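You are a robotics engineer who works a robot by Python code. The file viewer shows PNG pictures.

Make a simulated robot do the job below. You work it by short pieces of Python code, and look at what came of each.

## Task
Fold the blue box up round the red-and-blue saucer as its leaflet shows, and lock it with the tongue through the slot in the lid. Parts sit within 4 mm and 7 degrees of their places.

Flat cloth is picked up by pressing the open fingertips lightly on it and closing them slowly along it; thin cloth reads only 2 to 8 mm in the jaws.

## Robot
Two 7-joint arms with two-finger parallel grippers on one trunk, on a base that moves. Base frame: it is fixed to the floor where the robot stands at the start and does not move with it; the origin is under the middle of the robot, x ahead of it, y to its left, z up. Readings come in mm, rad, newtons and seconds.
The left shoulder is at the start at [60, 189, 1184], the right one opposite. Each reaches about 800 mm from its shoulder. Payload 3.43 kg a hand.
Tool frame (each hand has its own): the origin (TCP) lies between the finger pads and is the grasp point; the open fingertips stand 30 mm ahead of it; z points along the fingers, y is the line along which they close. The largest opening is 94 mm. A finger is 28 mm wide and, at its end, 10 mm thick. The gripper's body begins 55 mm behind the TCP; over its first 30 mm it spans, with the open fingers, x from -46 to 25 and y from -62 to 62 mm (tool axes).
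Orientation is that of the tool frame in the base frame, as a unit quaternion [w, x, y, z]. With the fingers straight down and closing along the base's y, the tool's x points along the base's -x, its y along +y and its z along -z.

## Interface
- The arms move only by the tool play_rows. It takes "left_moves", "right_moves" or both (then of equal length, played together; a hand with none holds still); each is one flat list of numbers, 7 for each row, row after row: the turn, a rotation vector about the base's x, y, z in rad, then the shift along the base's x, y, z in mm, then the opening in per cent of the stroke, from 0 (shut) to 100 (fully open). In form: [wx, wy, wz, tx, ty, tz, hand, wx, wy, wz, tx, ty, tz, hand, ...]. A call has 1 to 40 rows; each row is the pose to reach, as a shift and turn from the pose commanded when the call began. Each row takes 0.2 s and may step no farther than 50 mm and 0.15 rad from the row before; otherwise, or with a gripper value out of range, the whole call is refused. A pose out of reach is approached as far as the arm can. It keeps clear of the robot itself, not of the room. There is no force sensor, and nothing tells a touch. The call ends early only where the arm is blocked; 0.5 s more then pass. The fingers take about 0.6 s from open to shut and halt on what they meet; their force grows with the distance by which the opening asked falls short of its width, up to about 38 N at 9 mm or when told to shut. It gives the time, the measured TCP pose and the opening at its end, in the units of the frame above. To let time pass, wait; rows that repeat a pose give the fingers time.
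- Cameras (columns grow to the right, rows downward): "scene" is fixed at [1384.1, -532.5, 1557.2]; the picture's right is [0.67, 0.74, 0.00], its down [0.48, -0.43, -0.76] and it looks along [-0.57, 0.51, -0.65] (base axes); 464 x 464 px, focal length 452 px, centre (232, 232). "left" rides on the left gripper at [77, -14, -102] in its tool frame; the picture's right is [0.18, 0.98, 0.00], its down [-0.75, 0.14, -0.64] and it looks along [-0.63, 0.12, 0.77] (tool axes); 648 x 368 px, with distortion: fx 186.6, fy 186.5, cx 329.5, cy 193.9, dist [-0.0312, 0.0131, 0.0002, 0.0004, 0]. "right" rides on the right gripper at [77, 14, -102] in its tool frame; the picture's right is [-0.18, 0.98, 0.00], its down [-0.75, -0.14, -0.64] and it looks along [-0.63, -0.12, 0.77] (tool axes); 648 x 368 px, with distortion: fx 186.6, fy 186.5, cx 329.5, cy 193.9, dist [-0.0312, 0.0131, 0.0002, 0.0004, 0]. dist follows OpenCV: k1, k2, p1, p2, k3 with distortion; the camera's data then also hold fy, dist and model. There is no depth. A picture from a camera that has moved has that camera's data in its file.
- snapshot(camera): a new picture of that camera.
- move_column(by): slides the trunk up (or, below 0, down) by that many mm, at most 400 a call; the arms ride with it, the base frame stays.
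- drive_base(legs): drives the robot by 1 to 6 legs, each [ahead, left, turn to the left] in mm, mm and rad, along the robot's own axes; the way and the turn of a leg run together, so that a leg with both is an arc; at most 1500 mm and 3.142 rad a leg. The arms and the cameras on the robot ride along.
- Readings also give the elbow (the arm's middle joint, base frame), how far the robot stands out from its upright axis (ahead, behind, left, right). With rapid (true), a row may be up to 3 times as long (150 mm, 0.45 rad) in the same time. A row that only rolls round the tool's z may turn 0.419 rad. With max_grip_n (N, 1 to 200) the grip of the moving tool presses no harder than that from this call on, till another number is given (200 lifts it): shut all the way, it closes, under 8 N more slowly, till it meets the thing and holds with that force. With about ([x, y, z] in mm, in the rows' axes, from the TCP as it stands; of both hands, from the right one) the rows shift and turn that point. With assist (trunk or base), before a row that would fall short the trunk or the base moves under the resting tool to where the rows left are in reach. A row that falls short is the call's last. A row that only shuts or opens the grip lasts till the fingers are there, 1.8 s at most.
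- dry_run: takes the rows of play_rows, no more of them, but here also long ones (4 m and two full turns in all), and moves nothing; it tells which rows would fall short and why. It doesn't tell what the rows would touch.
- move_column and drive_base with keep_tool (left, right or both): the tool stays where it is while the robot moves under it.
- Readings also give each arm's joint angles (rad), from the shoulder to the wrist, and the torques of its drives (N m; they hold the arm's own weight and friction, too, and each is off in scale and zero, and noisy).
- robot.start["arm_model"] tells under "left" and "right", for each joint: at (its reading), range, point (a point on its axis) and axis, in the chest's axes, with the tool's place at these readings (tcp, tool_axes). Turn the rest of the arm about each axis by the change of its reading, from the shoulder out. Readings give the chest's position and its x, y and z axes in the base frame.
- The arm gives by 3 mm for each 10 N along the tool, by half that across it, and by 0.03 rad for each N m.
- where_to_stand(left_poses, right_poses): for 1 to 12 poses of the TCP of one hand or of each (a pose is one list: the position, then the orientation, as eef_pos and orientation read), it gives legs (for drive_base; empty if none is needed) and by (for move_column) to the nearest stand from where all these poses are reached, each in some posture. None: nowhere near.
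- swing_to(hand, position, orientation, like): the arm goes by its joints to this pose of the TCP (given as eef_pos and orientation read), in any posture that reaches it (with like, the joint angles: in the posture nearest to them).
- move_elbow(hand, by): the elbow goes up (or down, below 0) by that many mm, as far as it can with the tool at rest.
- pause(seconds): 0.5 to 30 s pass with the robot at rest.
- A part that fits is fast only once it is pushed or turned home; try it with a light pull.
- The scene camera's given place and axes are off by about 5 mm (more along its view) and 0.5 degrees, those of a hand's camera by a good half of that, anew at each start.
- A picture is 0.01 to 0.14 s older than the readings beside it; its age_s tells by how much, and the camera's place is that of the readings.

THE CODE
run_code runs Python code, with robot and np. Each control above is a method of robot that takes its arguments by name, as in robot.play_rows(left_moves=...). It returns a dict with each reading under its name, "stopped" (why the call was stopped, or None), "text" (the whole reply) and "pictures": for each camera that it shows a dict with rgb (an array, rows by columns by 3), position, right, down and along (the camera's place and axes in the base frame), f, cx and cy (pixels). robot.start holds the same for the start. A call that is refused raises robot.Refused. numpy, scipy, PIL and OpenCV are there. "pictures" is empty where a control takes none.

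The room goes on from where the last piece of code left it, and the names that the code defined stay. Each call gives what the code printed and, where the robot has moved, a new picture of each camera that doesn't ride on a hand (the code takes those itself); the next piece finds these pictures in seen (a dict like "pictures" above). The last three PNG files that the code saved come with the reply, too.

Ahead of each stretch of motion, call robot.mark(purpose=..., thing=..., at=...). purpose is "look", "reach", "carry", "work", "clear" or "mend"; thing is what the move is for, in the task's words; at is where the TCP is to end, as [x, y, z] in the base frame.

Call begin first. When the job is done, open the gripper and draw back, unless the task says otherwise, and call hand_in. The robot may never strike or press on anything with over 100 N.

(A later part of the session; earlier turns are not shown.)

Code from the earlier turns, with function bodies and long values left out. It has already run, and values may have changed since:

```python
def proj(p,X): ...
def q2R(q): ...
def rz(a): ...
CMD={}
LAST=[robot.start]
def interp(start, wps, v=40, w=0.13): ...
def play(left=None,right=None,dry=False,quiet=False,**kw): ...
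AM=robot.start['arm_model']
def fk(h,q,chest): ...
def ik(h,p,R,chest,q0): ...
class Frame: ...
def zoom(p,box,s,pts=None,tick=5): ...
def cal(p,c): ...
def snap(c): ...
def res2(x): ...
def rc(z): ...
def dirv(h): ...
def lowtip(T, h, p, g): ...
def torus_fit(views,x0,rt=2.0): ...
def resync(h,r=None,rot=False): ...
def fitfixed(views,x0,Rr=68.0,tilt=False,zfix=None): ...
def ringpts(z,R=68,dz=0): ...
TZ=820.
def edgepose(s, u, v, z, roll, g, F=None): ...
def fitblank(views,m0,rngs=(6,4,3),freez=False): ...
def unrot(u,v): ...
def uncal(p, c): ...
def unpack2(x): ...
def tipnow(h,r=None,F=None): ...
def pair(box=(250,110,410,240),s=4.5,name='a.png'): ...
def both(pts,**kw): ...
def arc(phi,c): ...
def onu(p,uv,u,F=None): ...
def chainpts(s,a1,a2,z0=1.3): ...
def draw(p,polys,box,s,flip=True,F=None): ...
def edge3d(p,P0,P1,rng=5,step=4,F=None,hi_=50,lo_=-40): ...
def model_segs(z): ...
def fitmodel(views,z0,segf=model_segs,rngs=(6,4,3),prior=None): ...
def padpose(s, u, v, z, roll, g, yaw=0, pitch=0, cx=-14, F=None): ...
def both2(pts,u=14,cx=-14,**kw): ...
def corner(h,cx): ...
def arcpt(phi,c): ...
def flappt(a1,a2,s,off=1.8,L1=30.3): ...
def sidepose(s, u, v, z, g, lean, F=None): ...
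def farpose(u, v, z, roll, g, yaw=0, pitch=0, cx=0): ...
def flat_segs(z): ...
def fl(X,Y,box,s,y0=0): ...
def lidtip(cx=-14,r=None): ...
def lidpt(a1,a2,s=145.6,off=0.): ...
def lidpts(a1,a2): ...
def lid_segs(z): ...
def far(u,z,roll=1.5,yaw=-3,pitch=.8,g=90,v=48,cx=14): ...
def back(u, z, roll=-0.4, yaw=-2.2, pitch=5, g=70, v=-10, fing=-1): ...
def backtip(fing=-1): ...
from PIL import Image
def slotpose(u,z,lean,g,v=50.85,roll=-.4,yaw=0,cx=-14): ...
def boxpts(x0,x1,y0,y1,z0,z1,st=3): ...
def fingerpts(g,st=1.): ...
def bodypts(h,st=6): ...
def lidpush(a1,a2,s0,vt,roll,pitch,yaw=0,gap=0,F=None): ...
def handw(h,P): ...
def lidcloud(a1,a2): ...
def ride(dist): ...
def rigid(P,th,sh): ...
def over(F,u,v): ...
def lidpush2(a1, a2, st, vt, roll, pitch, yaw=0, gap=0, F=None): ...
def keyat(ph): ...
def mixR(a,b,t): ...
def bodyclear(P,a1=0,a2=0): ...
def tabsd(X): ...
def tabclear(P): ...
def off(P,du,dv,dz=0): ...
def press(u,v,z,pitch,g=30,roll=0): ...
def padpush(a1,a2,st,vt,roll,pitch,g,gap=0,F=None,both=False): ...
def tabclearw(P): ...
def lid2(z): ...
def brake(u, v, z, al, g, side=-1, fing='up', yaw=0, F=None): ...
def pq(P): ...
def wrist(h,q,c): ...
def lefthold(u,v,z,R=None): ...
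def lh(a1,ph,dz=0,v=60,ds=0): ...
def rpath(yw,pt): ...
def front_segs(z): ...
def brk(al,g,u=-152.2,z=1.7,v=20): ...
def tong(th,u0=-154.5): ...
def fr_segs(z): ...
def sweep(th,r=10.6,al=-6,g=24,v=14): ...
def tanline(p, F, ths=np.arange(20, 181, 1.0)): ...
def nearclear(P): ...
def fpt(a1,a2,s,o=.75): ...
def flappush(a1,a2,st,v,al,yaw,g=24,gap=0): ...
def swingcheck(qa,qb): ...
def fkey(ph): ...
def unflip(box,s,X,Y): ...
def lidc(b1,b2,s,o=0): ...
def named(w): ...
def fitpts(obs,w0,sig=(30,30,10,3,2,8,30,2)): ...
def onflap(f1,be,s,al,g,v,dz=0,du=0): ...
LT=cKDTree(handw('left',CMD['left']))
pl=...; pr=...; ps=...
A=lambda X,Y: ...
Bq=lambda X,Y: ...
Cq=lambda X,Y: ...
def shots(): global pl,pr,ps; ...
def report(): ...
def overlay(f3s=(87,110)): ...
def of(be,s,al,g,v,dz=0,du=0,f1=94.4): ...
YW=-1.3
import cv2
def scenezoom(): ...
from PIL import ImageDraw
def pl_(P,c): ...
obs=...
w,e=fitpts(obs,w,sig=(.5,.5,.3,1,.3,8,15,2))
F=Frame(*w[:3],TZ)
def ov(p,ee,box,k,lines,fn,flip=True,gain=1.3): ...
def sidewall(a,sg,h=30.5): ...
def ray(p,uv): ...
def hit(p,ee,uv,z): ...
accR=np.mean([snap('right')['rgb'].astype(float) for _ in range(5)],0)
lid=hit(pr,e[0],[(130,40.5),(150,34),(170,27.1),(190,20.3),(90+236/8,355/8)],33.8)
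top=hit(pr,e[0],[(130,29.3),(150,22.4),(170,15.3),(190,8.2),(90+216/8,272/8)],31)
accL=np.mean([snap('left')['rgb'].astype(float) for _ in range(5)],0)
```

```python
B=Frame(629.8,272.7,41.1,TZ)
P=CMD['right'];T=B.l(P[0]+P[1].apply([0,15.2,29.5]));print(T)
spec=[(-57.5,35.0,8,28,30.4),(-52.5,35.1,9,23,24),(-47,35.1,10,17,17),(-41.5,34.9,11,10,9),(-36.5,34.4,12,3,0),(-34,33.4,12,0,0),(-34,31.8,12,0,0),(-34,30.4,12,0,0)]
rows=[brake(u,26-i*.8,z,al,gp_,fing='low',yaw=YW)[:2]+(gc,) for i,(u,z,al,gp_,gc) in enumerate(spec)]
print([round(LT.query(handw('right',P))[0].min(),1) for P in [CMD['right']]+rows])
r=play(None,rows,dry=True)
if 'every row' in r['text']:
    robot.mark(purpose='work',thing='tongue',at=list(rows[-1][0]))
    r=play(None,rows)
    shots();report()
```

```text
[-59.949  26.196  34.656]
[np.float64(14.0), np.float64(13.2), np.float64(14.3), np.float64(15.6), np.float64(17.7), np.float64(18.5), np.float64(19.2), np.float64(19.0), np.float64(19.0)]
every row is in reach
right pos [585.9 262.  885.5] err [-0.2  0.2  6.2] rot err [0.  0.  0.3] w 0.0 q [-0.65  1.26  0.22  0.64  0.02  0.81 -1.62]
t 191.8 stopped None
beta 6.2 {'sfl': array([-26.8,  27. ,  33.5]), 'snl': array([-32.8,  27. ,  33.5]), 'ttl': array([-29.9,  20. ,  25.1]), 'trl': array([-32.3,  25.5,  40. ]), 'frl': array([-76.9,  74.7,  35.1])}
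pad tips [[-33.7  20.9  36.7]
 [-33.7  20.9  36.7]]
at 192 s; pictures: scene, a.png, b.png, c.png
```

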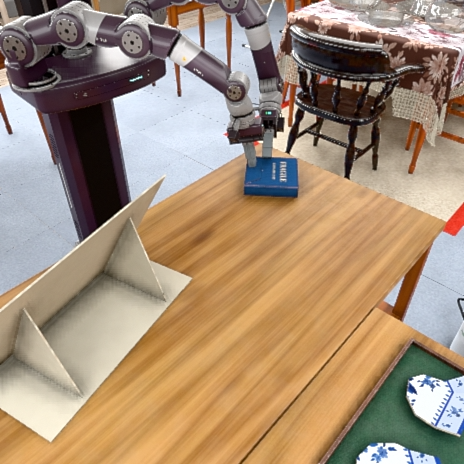

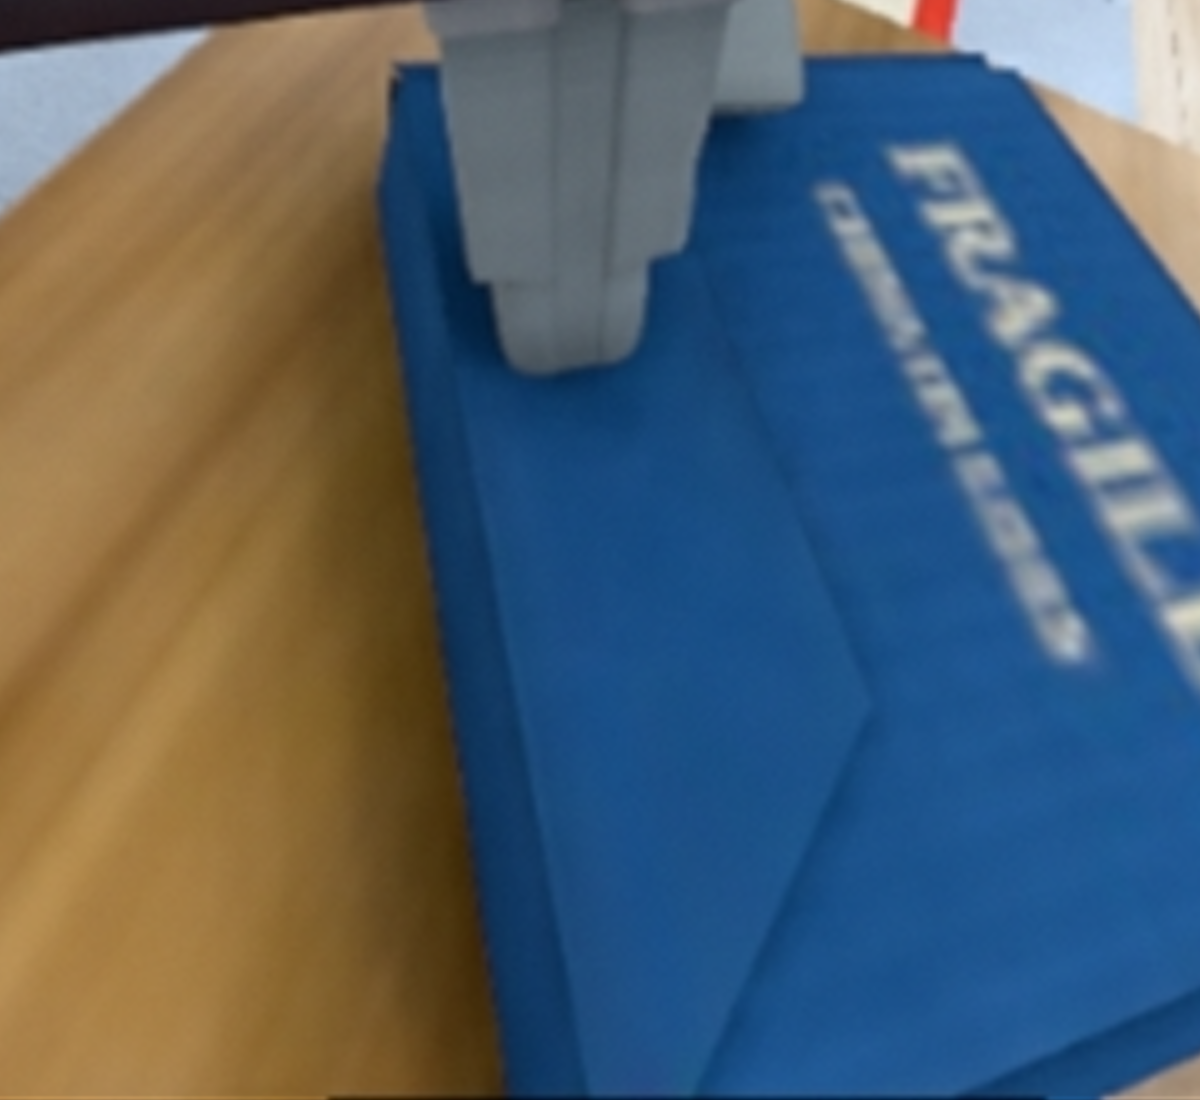

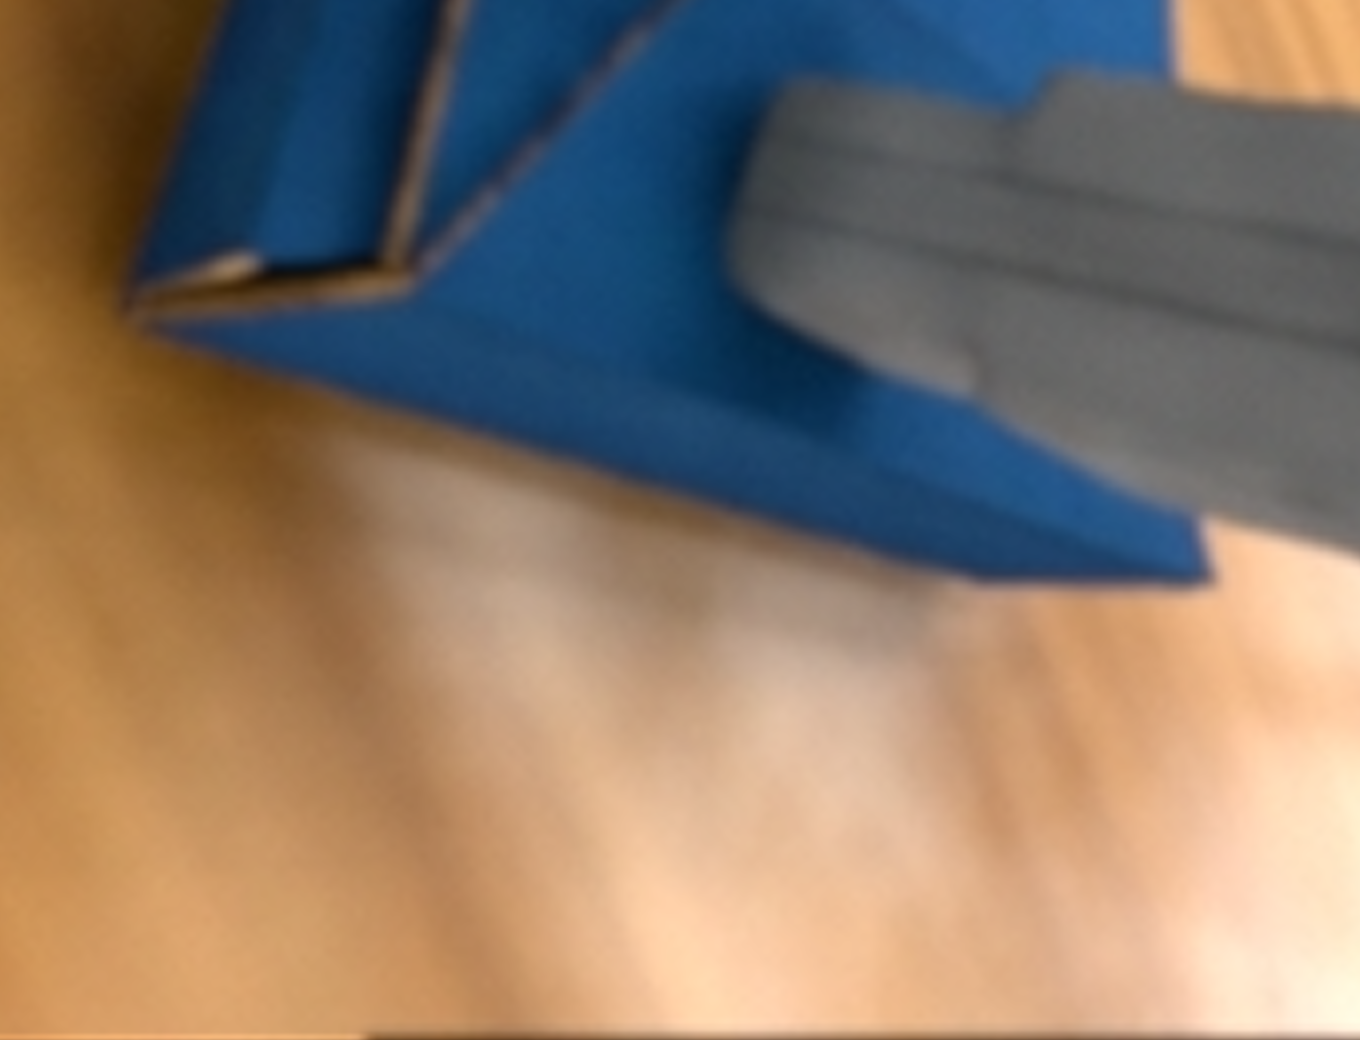

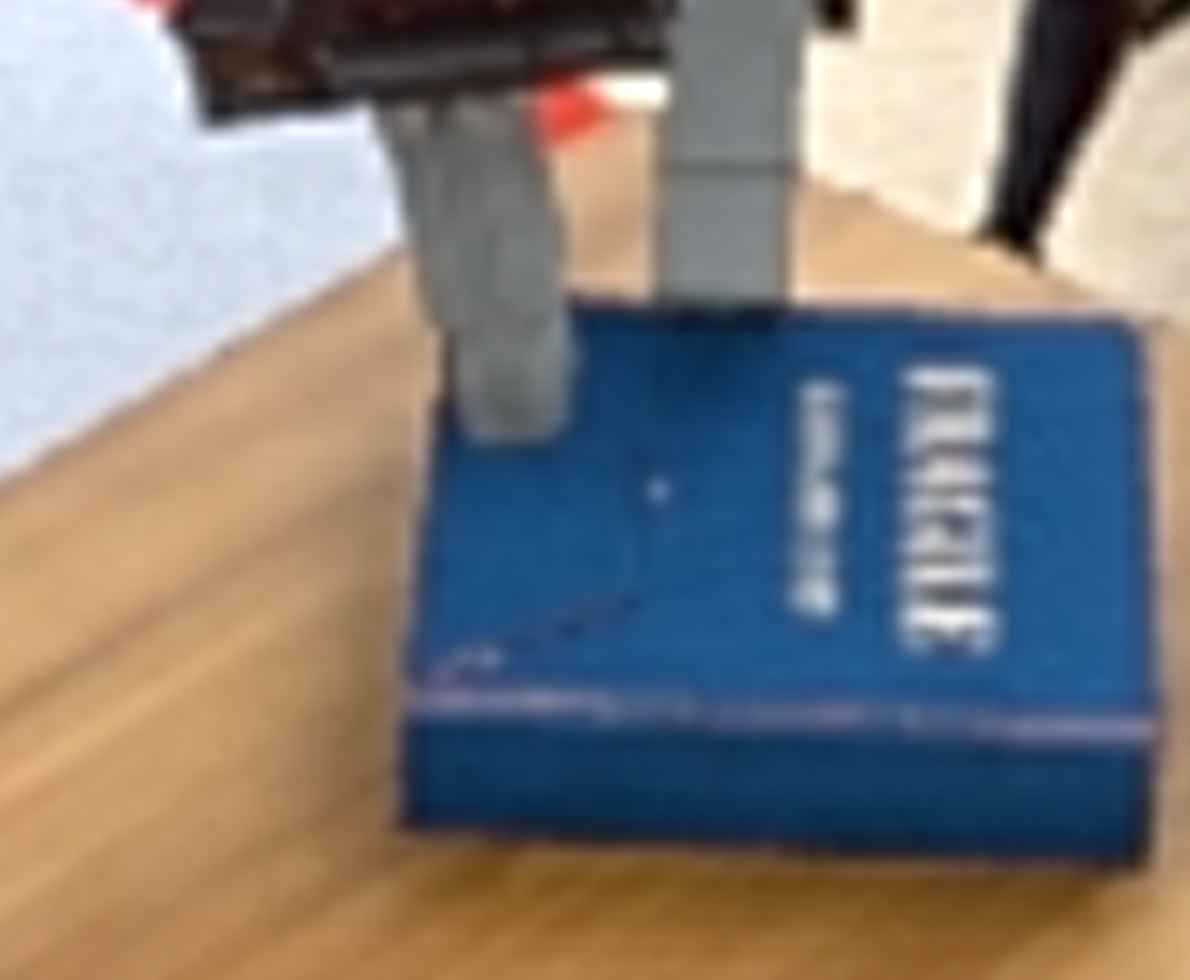

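```python
Image.fromarray(zoom(pl,(280,40,420,180),8,None,0)[::-1,::-1].copy()).save('b.png')
obs=[(pr,{'fcr':A(872,703),'lfl':A(1015,70)}),(pl,{'frl':Bq(413,282),'lnl':Bq(393,262),'bfl':Bq(130,322),'frr':Bq(1214,578),'bfr':Bq(980,583)}),(ps,{'bfr':Cq(393,830),'bbr':Cq(1148,870),'fcr':Cq(640,595)})]
w0=w.copy();w0[:3]=[648,286,43];w0[5]=93;w0[6]=87
w,e=fitpts(obs,w0,sig=(10,10,5,2,.5,8,15,2));report()
Image.fromarray(zoom(ps,(232,150,305,205),16,None,0)).save('c.png')
```

```text
[646.4 285.1  42.9  92.2  88.3  93.6  85.2  87. ] [-0.3  0.5  0.9  0.7  0.   1.6 -0.3 -0.5 -0.2]
[ 0.1  0.  -0.3  0.7 -0.8  0.1 -0.1 -0.6  0.9  0.7 -0.1 -0.1 -0.3  0.3
 -0.7  0.4  0.2  0.  -0.1 -0.2]
beta 1.2 {'sfl': array([-26.8,  27. ,  33.1]), 'snl': array([-32.8,  27. ,  33. ]), 'ttl': array([-26.8,  20. ,  21. ]), 'trl': array([-28. ,  25.5,  36.1]), 'frl': array([-72.8,  74.7,  35.1])}
pad tips [[-53.8  24.6  37.6]
 [-53.8  24.6  37.6]]
at 192 s; pictures: b.png, c.png
```

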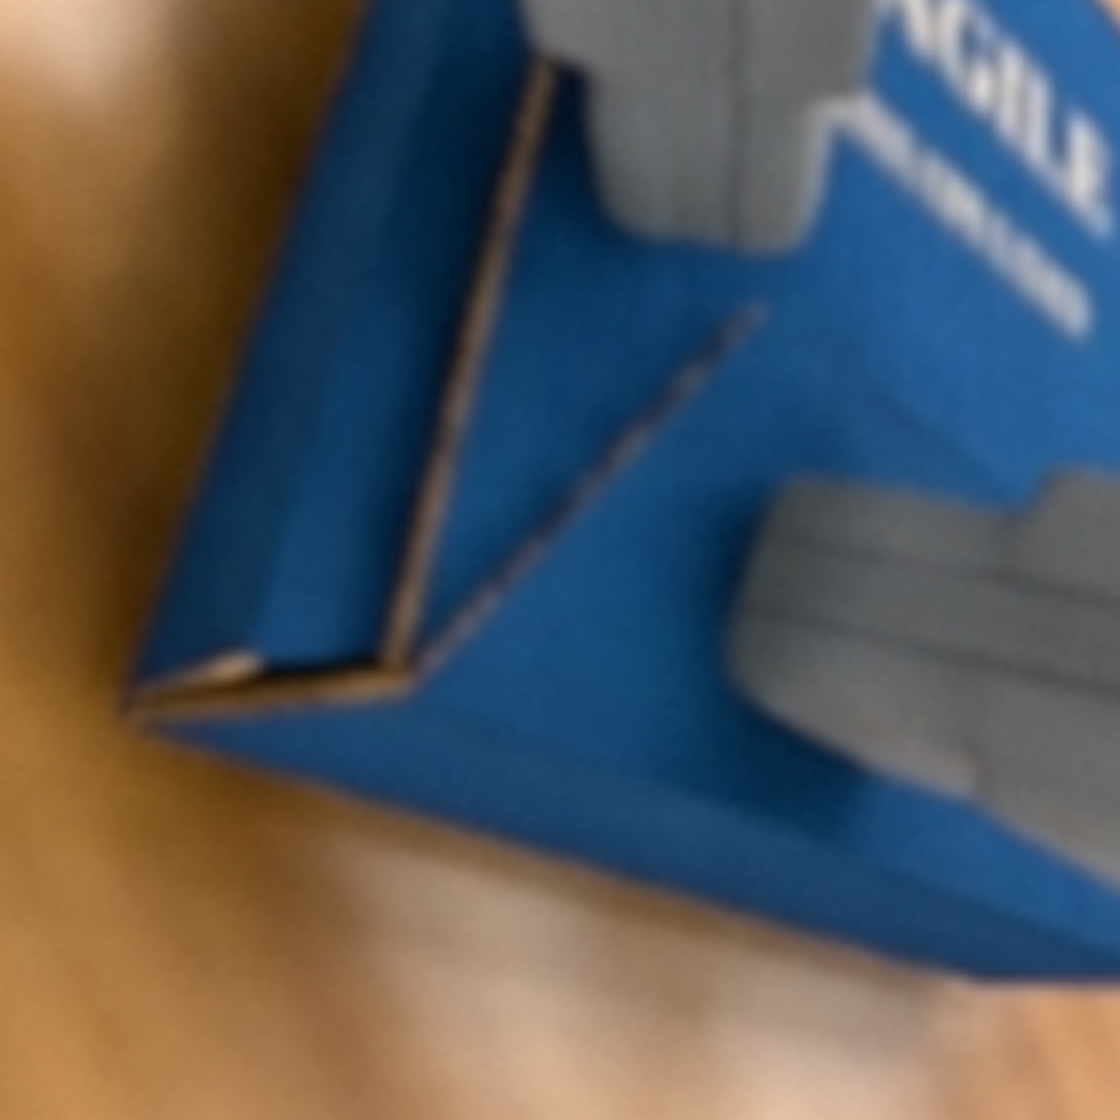

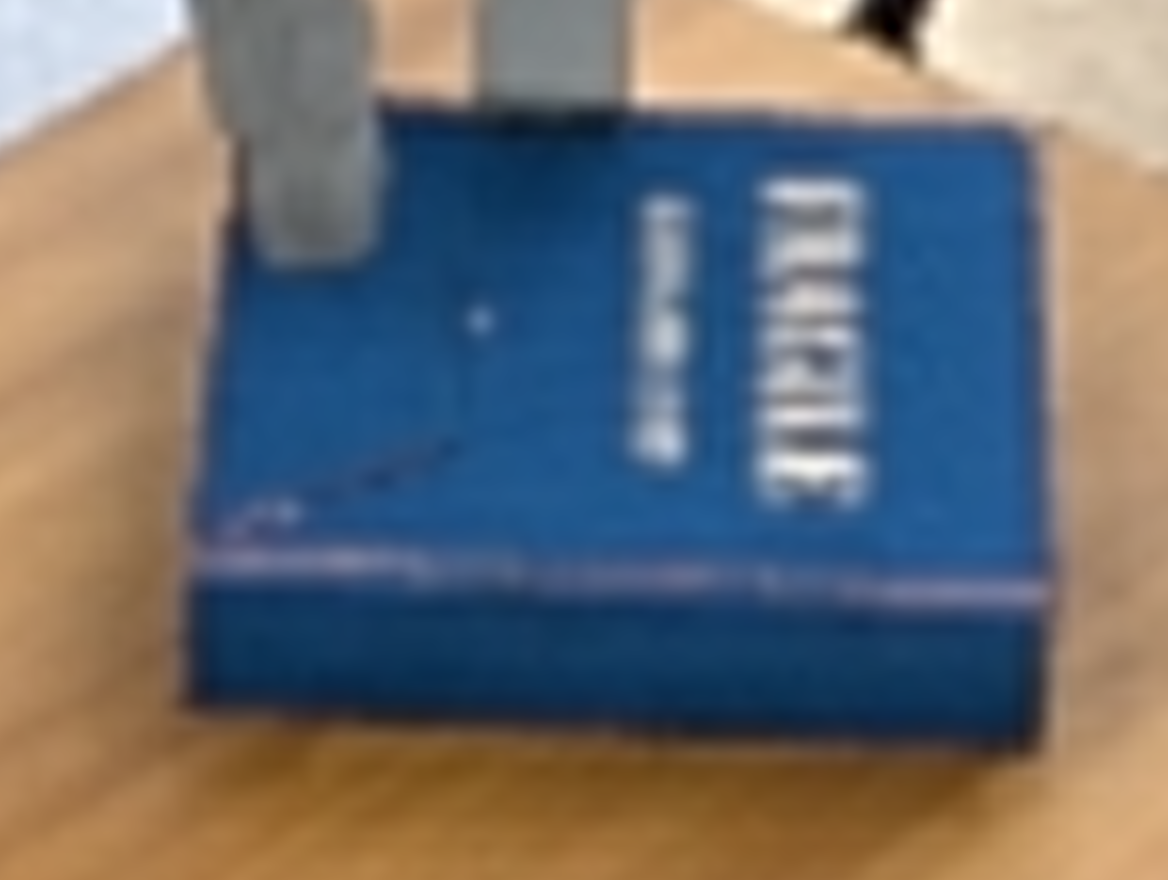

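```python
Bq2=lambda X,Y:unflip((280,40,420,180),8,X,Y)
obs=[(pr,{'fcr':A(872,703),'lfl':A(1015,70)}),(pl,{'frl':Bq(413,282),'lnl':Bq(393,262),'bfl':Bq(130,322),'frr':Bq(1214,578),'bfr':Bq(980,583),'fcl':Bq2(765,303)}),(ps,{'bfr':Cq(393,830),'bbr':Cq(1148,870),'fcr':Cq(640,595)})]
w,e=fitpts(obs,w,sig=(10,10,5,2,.5,8,15,2));report()
print(hit(pl,e[1],[Bq2(765,303)],35),hit(pl,e[1],[Bq2(765,303)],34),hit(pl,e[1],[Bq2(255,660),Bq2(345,200)],29.5))
acc=np.mean([snap('left')['rgb'].astype(float) for _ in range(5)],0)
Image.fromarray(zoom(dict(pl,rgb=np.clip(acc*1.7,0,255).astype(np.uint8)),(300,85,400,155),12,None,0)[::-1,::-1].copy()).save('b.png')
```

```text
[646.2 285.2  42.9  92.   88.4  93.8  85.2  87. ] [-0.4  0.6  1.   0.7 -0.1  1.4 -0.3 -0.5 -0.2]
[ 0.1  0.  -0.3  0.7 -0.7  0.2 -0.1 -0.5  1.1  0.7 -0.1  0.  -0.3  0.3
 -0.1 -0.5 -0.7  0.4  0.2 -0.  -0.1 -0.1]
beta 1.0 {'sfl': array([-26.7,  27. ,  33.1]), 'snl': array([-32.7,  27. ,  33. ]), 'ttl': array([-26.8,  20. ,  20.8]), 'trl': array([-27.8,  25.5,  35.9]), 'frl': array([-72.7,  74.7,  35.1])}
pad tips [[-53.7  24.6  37.6]
 [-53.7  24.6  37.6]]
[[-26.866  39.099  35.   ]] [[-26.145  37.829  34.   ]] [[-73.988  85.372  29.5  ]
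 [-39.481  90.255  29.5  ]]
at 192 s; pictures: b.png
```

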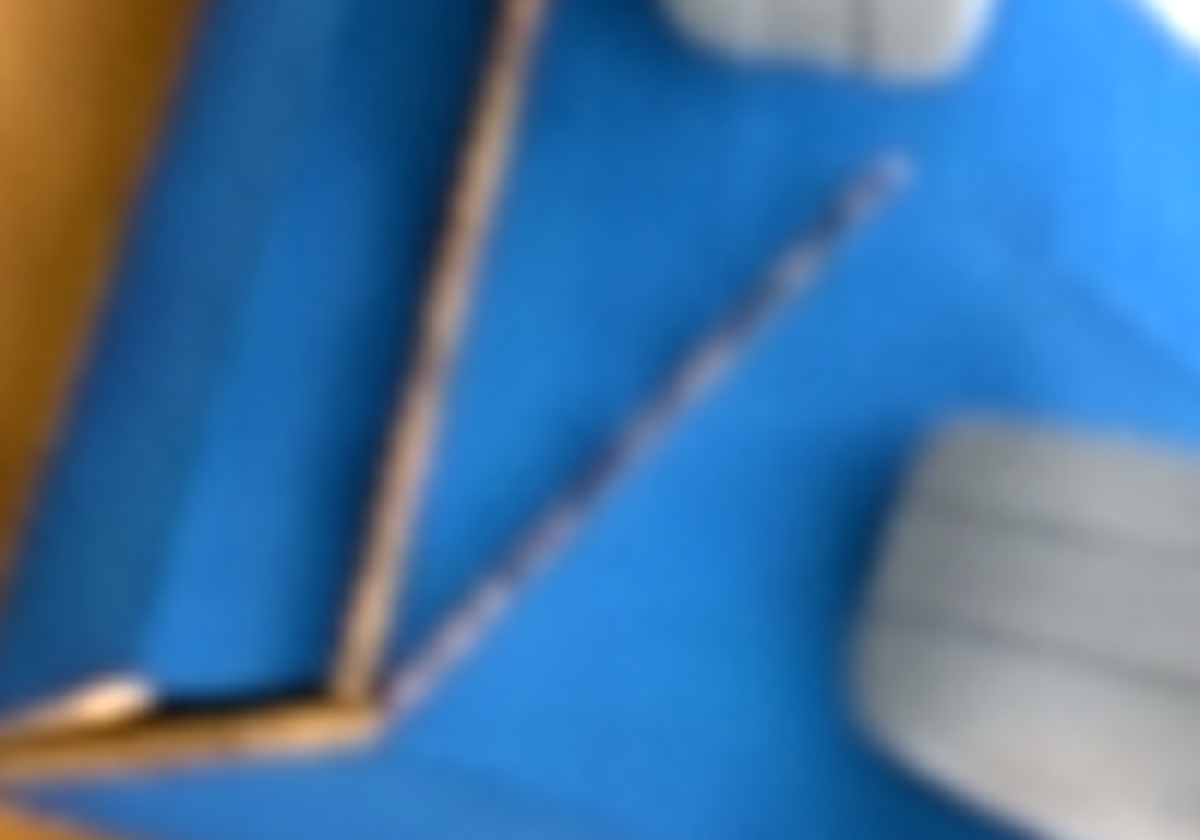

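```python
B=Frame(646.2,285.2,42.9,TZ)
P=CMD['left'];print(B.l(P[0]+P[1].apply([[14,10,29.5],[-14,10,29.5],[14,-10,29.5],[-14,-10,29.5]])).round(1));print((B.R.inv()*P[1]).as_matrix().round(3))
RL_=P[1]
xl=(B.R.inv()*RL_).apply([1,0,0]);yawl=np.degrees(np.arctan2(-xl[1],-xl[0]));print(yawl)
RLw=rz(-yawl)*RL_
def lwall(u,v,z,R=None):
    R=R or RLw;return (B.w(u,v,z)-R.apply([0,-10,29.5]),R,0)
U0=B.l(P[0]+P[1].apply([0,-10,29.5]));print(U0)
wps=[lwall(U0[0],U0[1]+3,U0[2]+6,RL_)+(8,),lwall(-20,80,54)+(20,),lwall(-20,92,42)+(20,),lwall(-20,93,28)+(15,),lwall(-20,87,24)+(10,),lwall(-20,73.5,24.5)+(3.5,)]
rowsL=interp(P,wps)
from scipy.spatial import cKDTree
RT=cKDTree(handw('right',CMD['right']))
for Q in rowsL:
    H=handw('left',Q);L=B.l(H);print(B.l(Q[0]+Q[1].apply([[0,-10,29.5],[0,10,29.5]])).round(1).ravel(),'minz',L[:,2].min().round(1),'clear',RT.query(H)[0].min().round(1))
r=play(rowsL,None,dry=True)
ch=LAST[0]['chest position']+[0.011];q0=np.array(LAST[0]['left_joint angles']);print(AM['left']['range'])
for Q in rowsL: q0,er=ik('left',Q[0],Q[1],ch,q0);print(q0.round(2),round(er,1),fk('left',q0,ch)[2][3:,2].round())
```

```text
[[-28.5  63.   32.8]
 [ -0.5  61.7  33.7]
 [-29.5  51.2  49. ]
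 [ -1.6  50.   49.9]]
[[-0.998  0.054 -0.017]
 [ 0.045  0.586 -0.809]
 [-0.034 -0.809 -0.587]]
-2.6014787442880243
[-15.571  50.6    49.443]
[-15.6  53.6  55.4 -14.5  65.3  39.3] minz 38.8 clear 19.9
[-17.8  66.8  54.7 -17.   78.5  38.5] minz 38.1 clear 32.3
[-20.   80.   54.  -19.5  91.8  37.8] minz 37.4 clear 44.4
[-20.   92.   42.  -19.5 103.8  25.8] minz 25.4 clear 56.1
[-20.   93.   28.  -19.5 104.8  11.8] minz 11.4 clear 57.1
[-20.   87.   24.  -19.5  98.8   7.8] minz 7.4 clear 51.7
[-20.   83.6  24.1 -19.5  95.4   8. ] minz 7.5 clear 48.4
[-20.   80.2  24.2 -19.5  92.    8.1] minz 7.6 clear 45.2
[-20.   76.9  24.4 -19.5  88.6   8.2] minz 7.7 clear 41.9
[-20.   73.5  24.5 -19.5  85.3   8.3] minz 7.9 clear 38.7
every row is in reach
[[-2.25147, 2.25147], [-0.31416, 2.70526], [-0.45379, 1.65806], [0.03491, 2.56563], [-2.86234, 2.86234], [-2.00713, 0.95993], [-3.00197, 3.00197]]
[ 0.49  0.96  0.47  1.39 -1.58 -0.91  1.93] 0.0 [1251. 1179. 1005.  964.]
[ 0.52  0.94  0.5   1.42 -1.56 -0.91  1.89] 0.0 [1253. 1180. 1004.  963.]
[ 0.55  0.92  0.52  1.44 -1.54 -0.91  1.85] 0.0 [1256. 1181. 1004.  962.]
[ 0.58  0.95  0.53  1.43 -1.56 -0.92  1.83] 0.0 [1246. 1170.  992.  950.]
[ 0.58  0.99  0.53  1.39 -1.55 -0.92  1.82] 0.0 [1233. 1157.  978.  936.]
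[ 0.57  1.01  0.53  1.38 -1.54 -0.91  1.82] 0.0 [1229. 1153.  974.  932.]
[ 0.56  1.01  0.52  1.38 -1.53 -0.91  1.82] 0.0 [1229. 1153.  974.  933.]
[ 0.55  1.01  0.52  1.37 -1.52 -0.91  1.82] 0.0 [1229. 1153.  974.  933.]
[ 0.54  1.01  0.52  1.37 -1.52 -0.91  1.83] 0.0 [1228. 1153.  974.  933.]
[ 0.53  1.01  0.52  1.37 -1.51 -0.91  1.83] 0.0 [1228. 1153.  974.  933.]
at 192 s; pictures: scene
```

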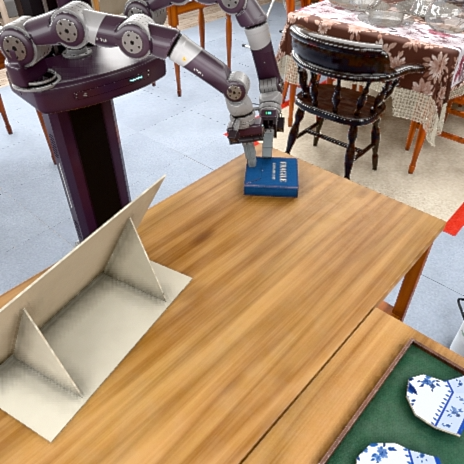

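```python
rowsR=interp(CMD['right'],[off(CMD['right'],-.5,0,-2)+(1,)])
robot.mark(purpose='work',thing='left side wall',at=list(rowsL[-1][0]))
r=play(rowsL,rowsR)
pr=snap('right');ps=snap('scene');pl=snap('left')
Image.fromarray(zoom(pr,(200,0,440,220),5,None,0)[::-1,::-1]).save('a.png')
Image.fromarray(zoom(pl,(220,20,420,220),6,None,0)[::-1,::-1].copy()).save('b.png')
Image.fromarray(zoom(ps,(232,140,305,205),16,None,0)).save('c.png')
```

```text
left pos [559.3 351.3 855. ] err [-1.7  4.3  1.3] rot err [0.3 0.1 0.2] w 0.0 q [ 0.52  1.    0.52  1.38 -1.51 -0.9   1.83]
right pos [586.5 262.3 885.3] err [0.8 0.8 8. ] rot err [ 0.  -0.2  0.1] w 0.0 q [-0.65  1.26  0.22  0.64  0.01  0.81 -1.61]
t 194.2 stopped None
at 194 s; pictures: scene, a.png, b.png, c.png
```

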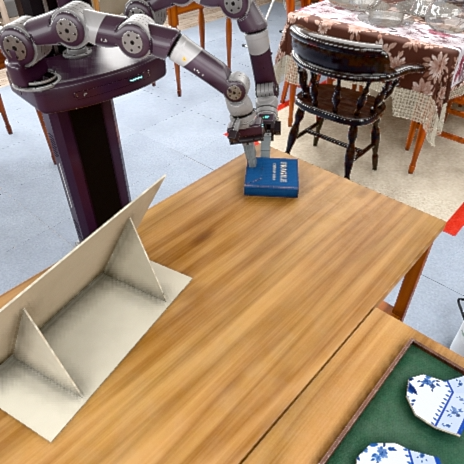

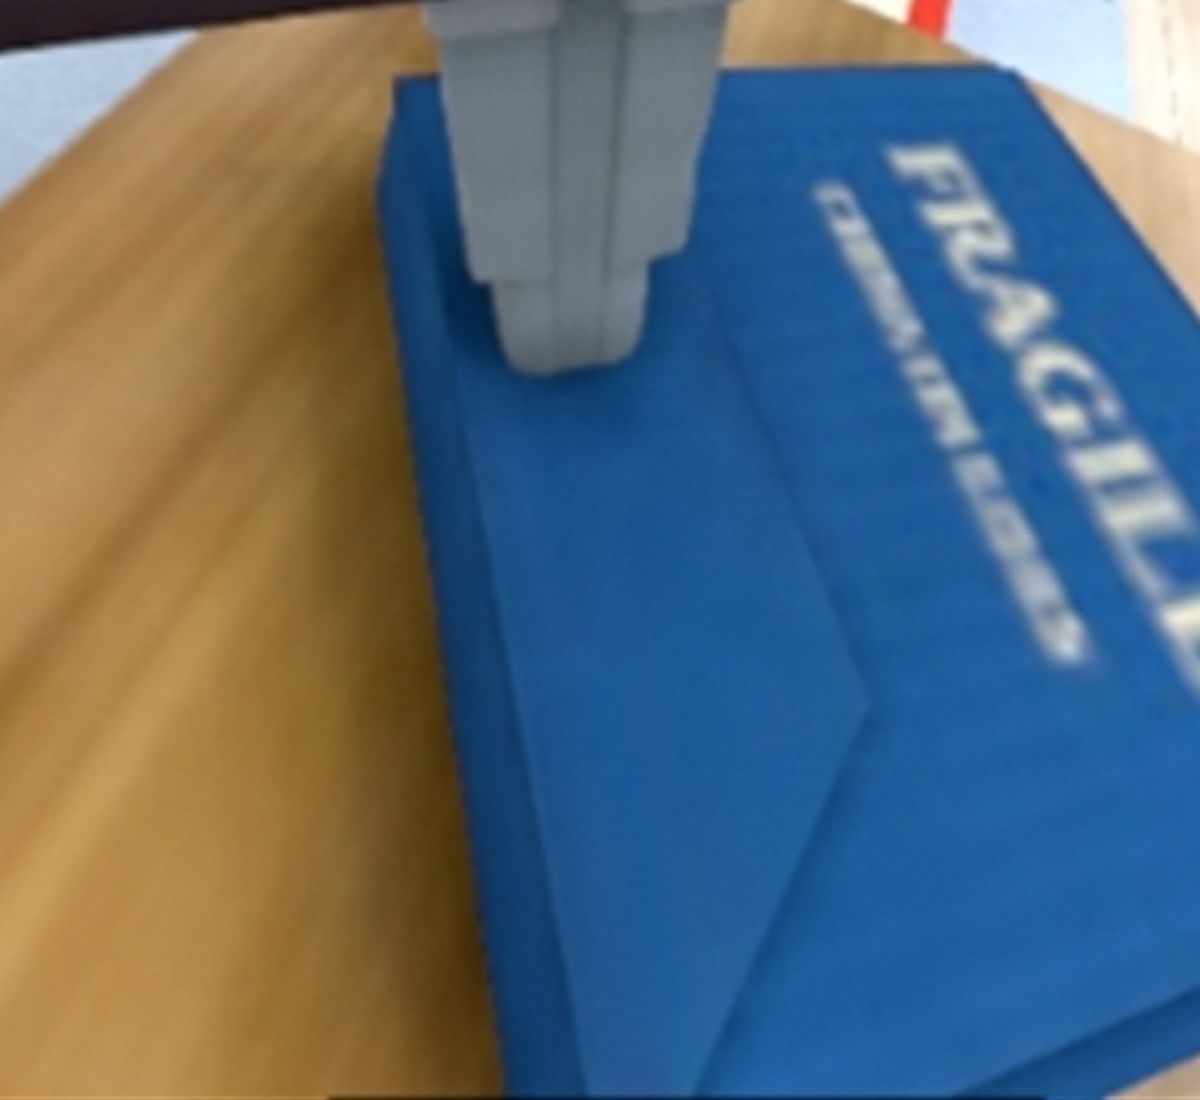

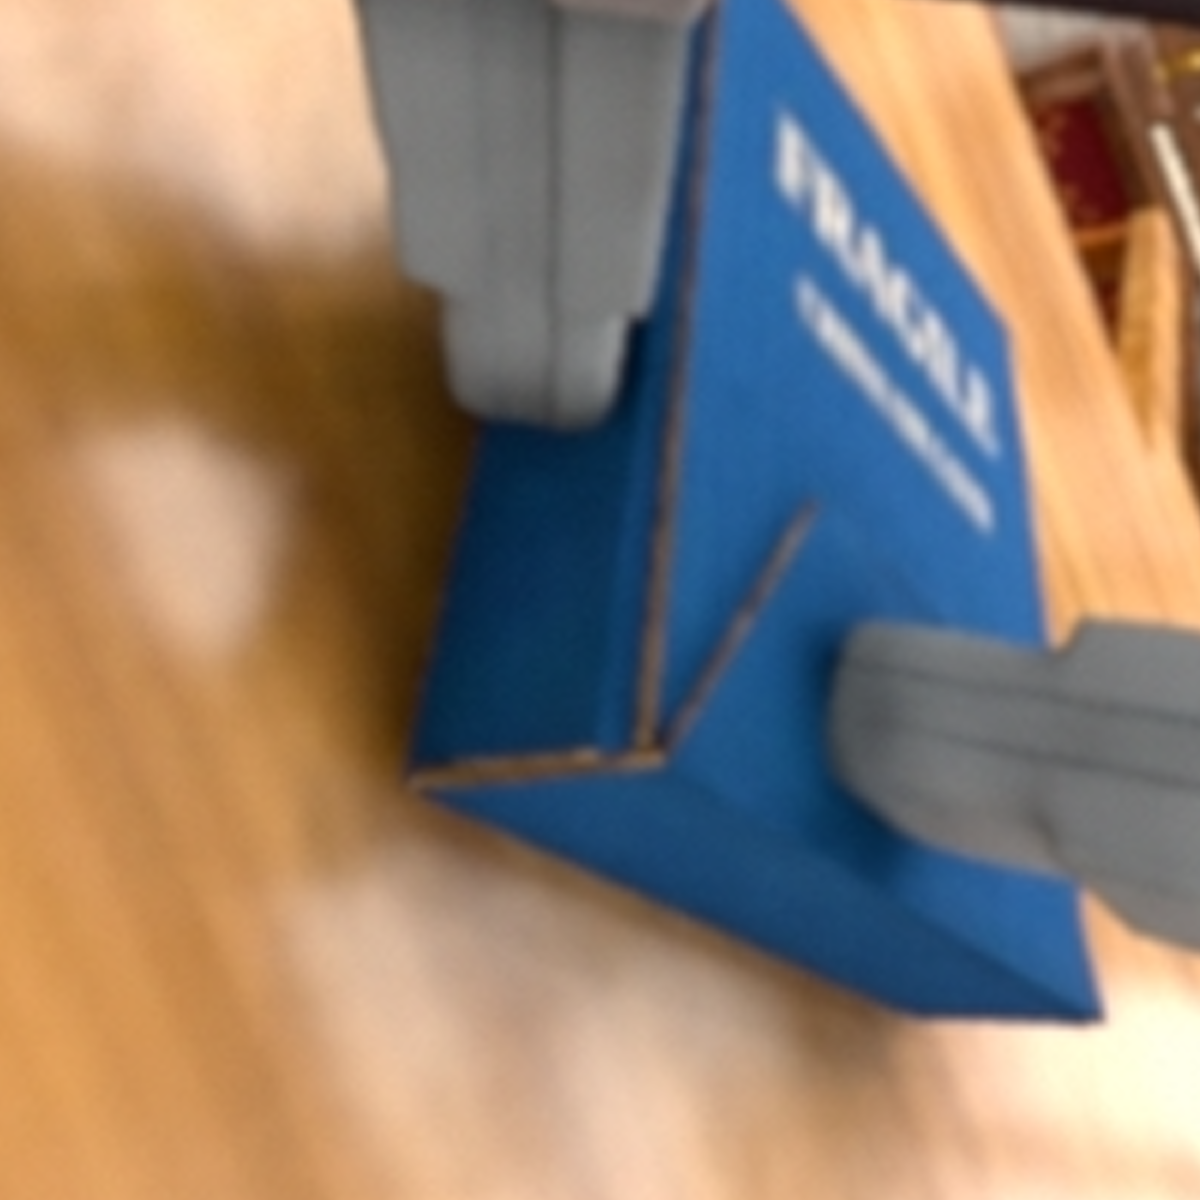

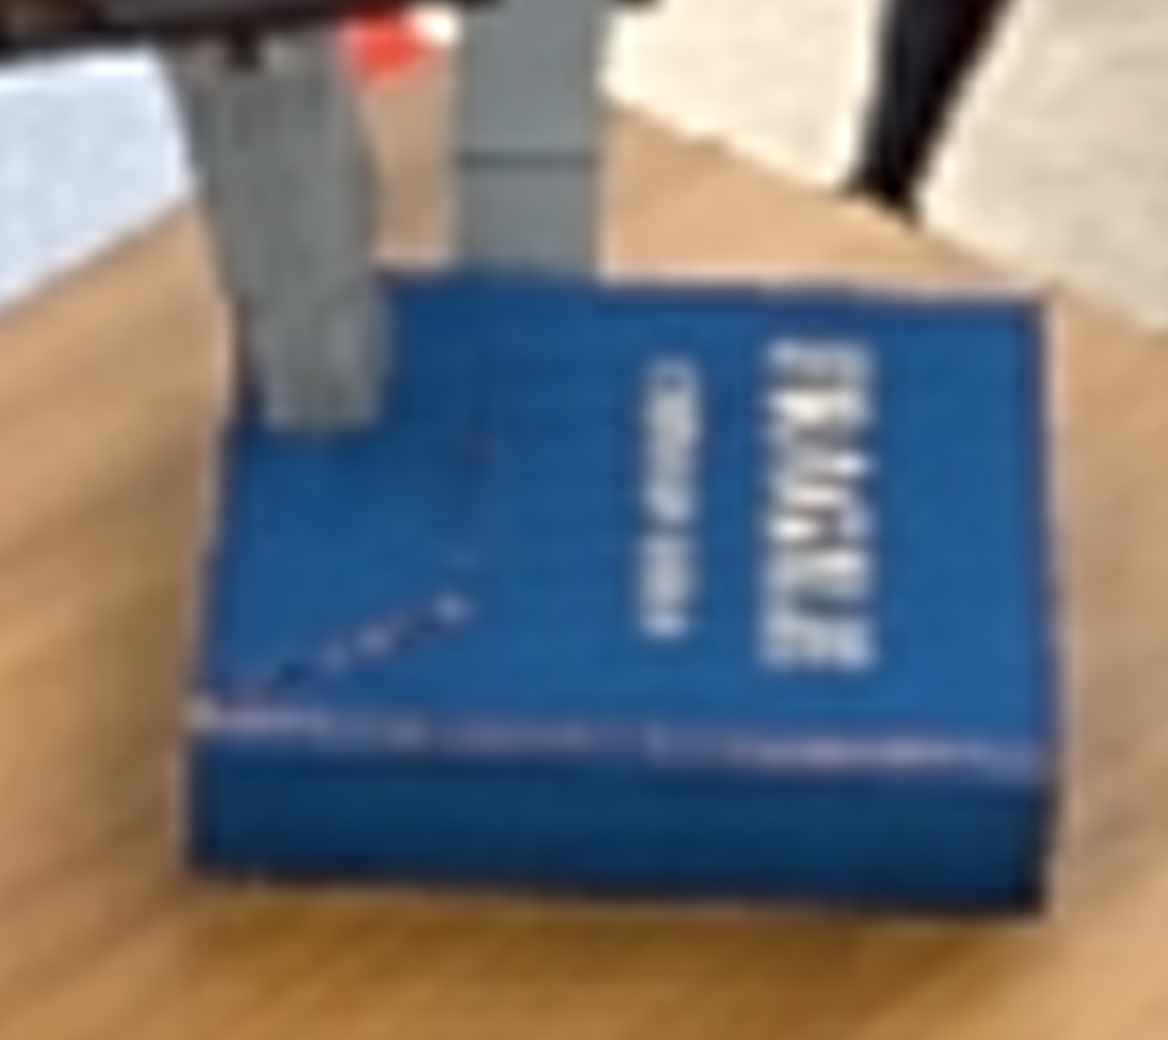

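```python
Bq3=lambda X,Y:unflip((220,20,420,220),6,X,Y)
obs=[(pr,{'fcr':A(872,703),'lfl':A(1015,70)}),(pl,{'frl':Bq3(664,760),'lnl':Bq3(647,745),'bfl':Bq3(410,785),'frr':Bq3(1102,1018),'bfr':Bq3(915,1016),'fcl':Bq3(817,502),'lfr':Bq3(1010,328)})]
w,e2=fitpts(obs,w,sig=(2,2,1,2,.5,5,15,2));e=np.vstack([e2,e[2]]);report()
for z in (30,31): print(hit(pl,e[1],[Bq3(597,752),Bq3(612,600),Bq3(625,480)],z).round(1))
print(hit(pl,e[1],[Bq3(657,700),Bq3(672,500)],33.8).round(1))
acc=np.mean([snap('left')['rgb'].astype(float) for _ in range(5)],0)
Image.fromarray(zoom(dict(pl,rgb=np.clip(acc*1.8,0,255).astype(np.uint8)),(295,80,360,125),18,None,0)[::-1,::-1].copy()).save('b.png')
r=LAST[0];print(B.l(np.array(r['left_eef_pos'])+q2R(r['left_orientation']).apply([0,-10,29.5])))
```

```text
[648.3 283.4  42.8  91.7  88.5  93.6  86.3  87. ] [-1.  -0.1  0.2  0.4  0.5  1.8]
[ 0.4 -0.1 -0.3  0.5 -0.4  0.1 -0.  -0.2  0.5  0.1 -0.4  0.2 -0.1  0.1
 -0.3  0.2  0.2  0.1]
beta 0.1 {'sfl': array([-26.6,  27. ,  33.5]), 'snl': array([-32.6,  27. ,  33.5]), 'ttl': array([-27.1,  20. ,  20.2]), 'trl': array([-27.9,  25.5,  35.2]), 'frl': array([-72.8,  74.7,  35.1])}
pad tips [[-54.3  26.7  36.7]
 [-54.3  26.7  36.7]]
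[[-73.6  79.8  30. ]
 [-58.   80.5  30. ]
 [-43.6  80.8  30. ]]
[[-74.   81.2  31. ]
 [-58.6  81.8  31. ]
 [-44.4  82.2  31. ]]
[[-67.1  75.4  33.8]
 [-44.5  76.1  33.8]]
[-18.22   77.885  25.592]
at 194 s; pictures: b.png
```

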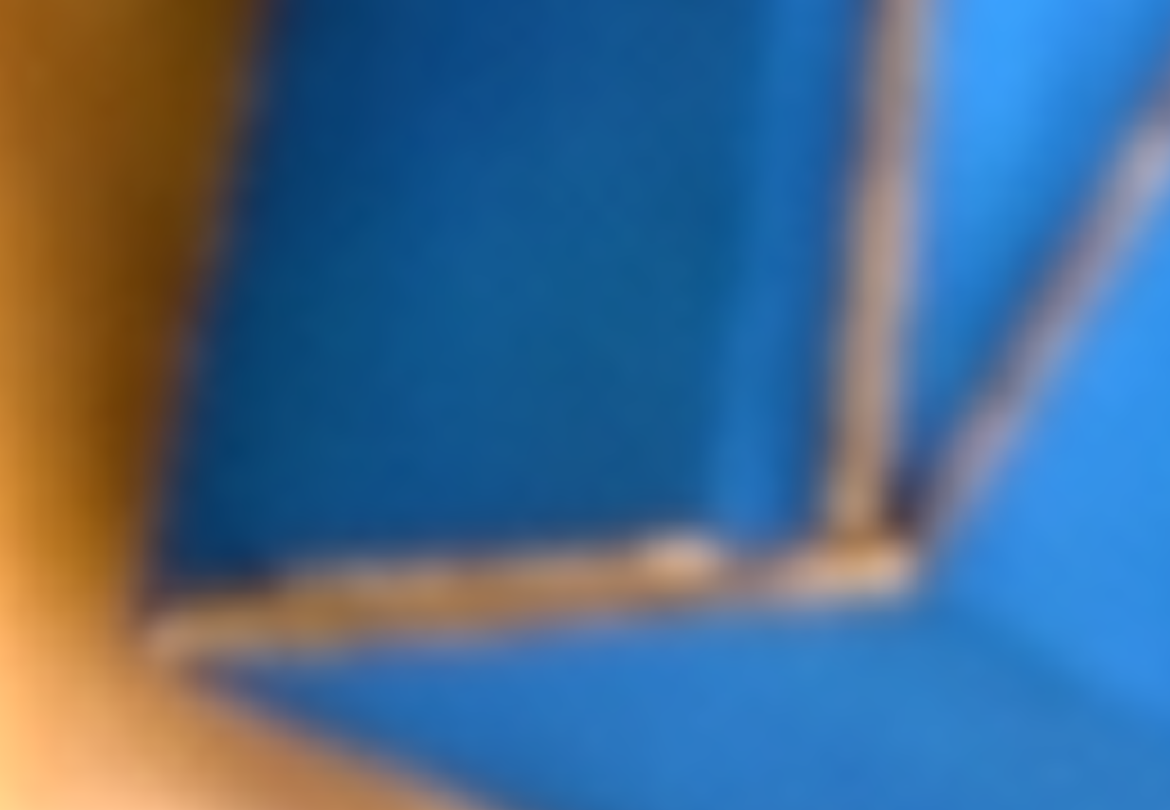

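```python
B=Frame(648.3,283.4,42.8,TZ)
rowsR=interp(CMD['right'],[off(CMD['right'],-3,0,4)+(2.5,),off(CMD['right'],-3,0,12)+(2.8,)])
rowsL=interp(CMD['left'],[off(CMD['left'],0,2.5,0)+(.9,)])
robot.mark(purpose='work',thing='tongue',at=list(rowsR[-1][0]))
r=play(rowsL,rowsR)
def shots2():
    global pr,ps,pl
    pr=snap('right');ps=snap('scene');pl=snap('left')
    Image.fromarray(zoom(pr,(200,0,440,220),5,None,0)[::-1,::-1]).save('a.png')
    Image.fromarray(zoom(pl,(220,20,420,220),6,None,0)[::-1,::-1].copy()).save('b.png')
    Image.fromarray(zoom(ps,(232,140,305,205),16,None,0)).save('c.png')
shots2()
```

```text
left pos [558.4 349.3 853. ] err [-0.9  0.5 -0.7] rot err [0.3 0.2 0.2] w 0.0 q [ 0.53  0.99  0.53  1.39 -1.51 -0.9   1.81]
right pos [583.4 259.7 889.7] err [-0.1  0.3  0.4] rot err [-0.1  0.1  0.3] w 0.0 q [-0.65  1.21  0.26  0.68  0.01  0.78 -1.61]
t 196.1 stopped None
at 196 s; pictures: scene, a.png, b.png, c.png
```

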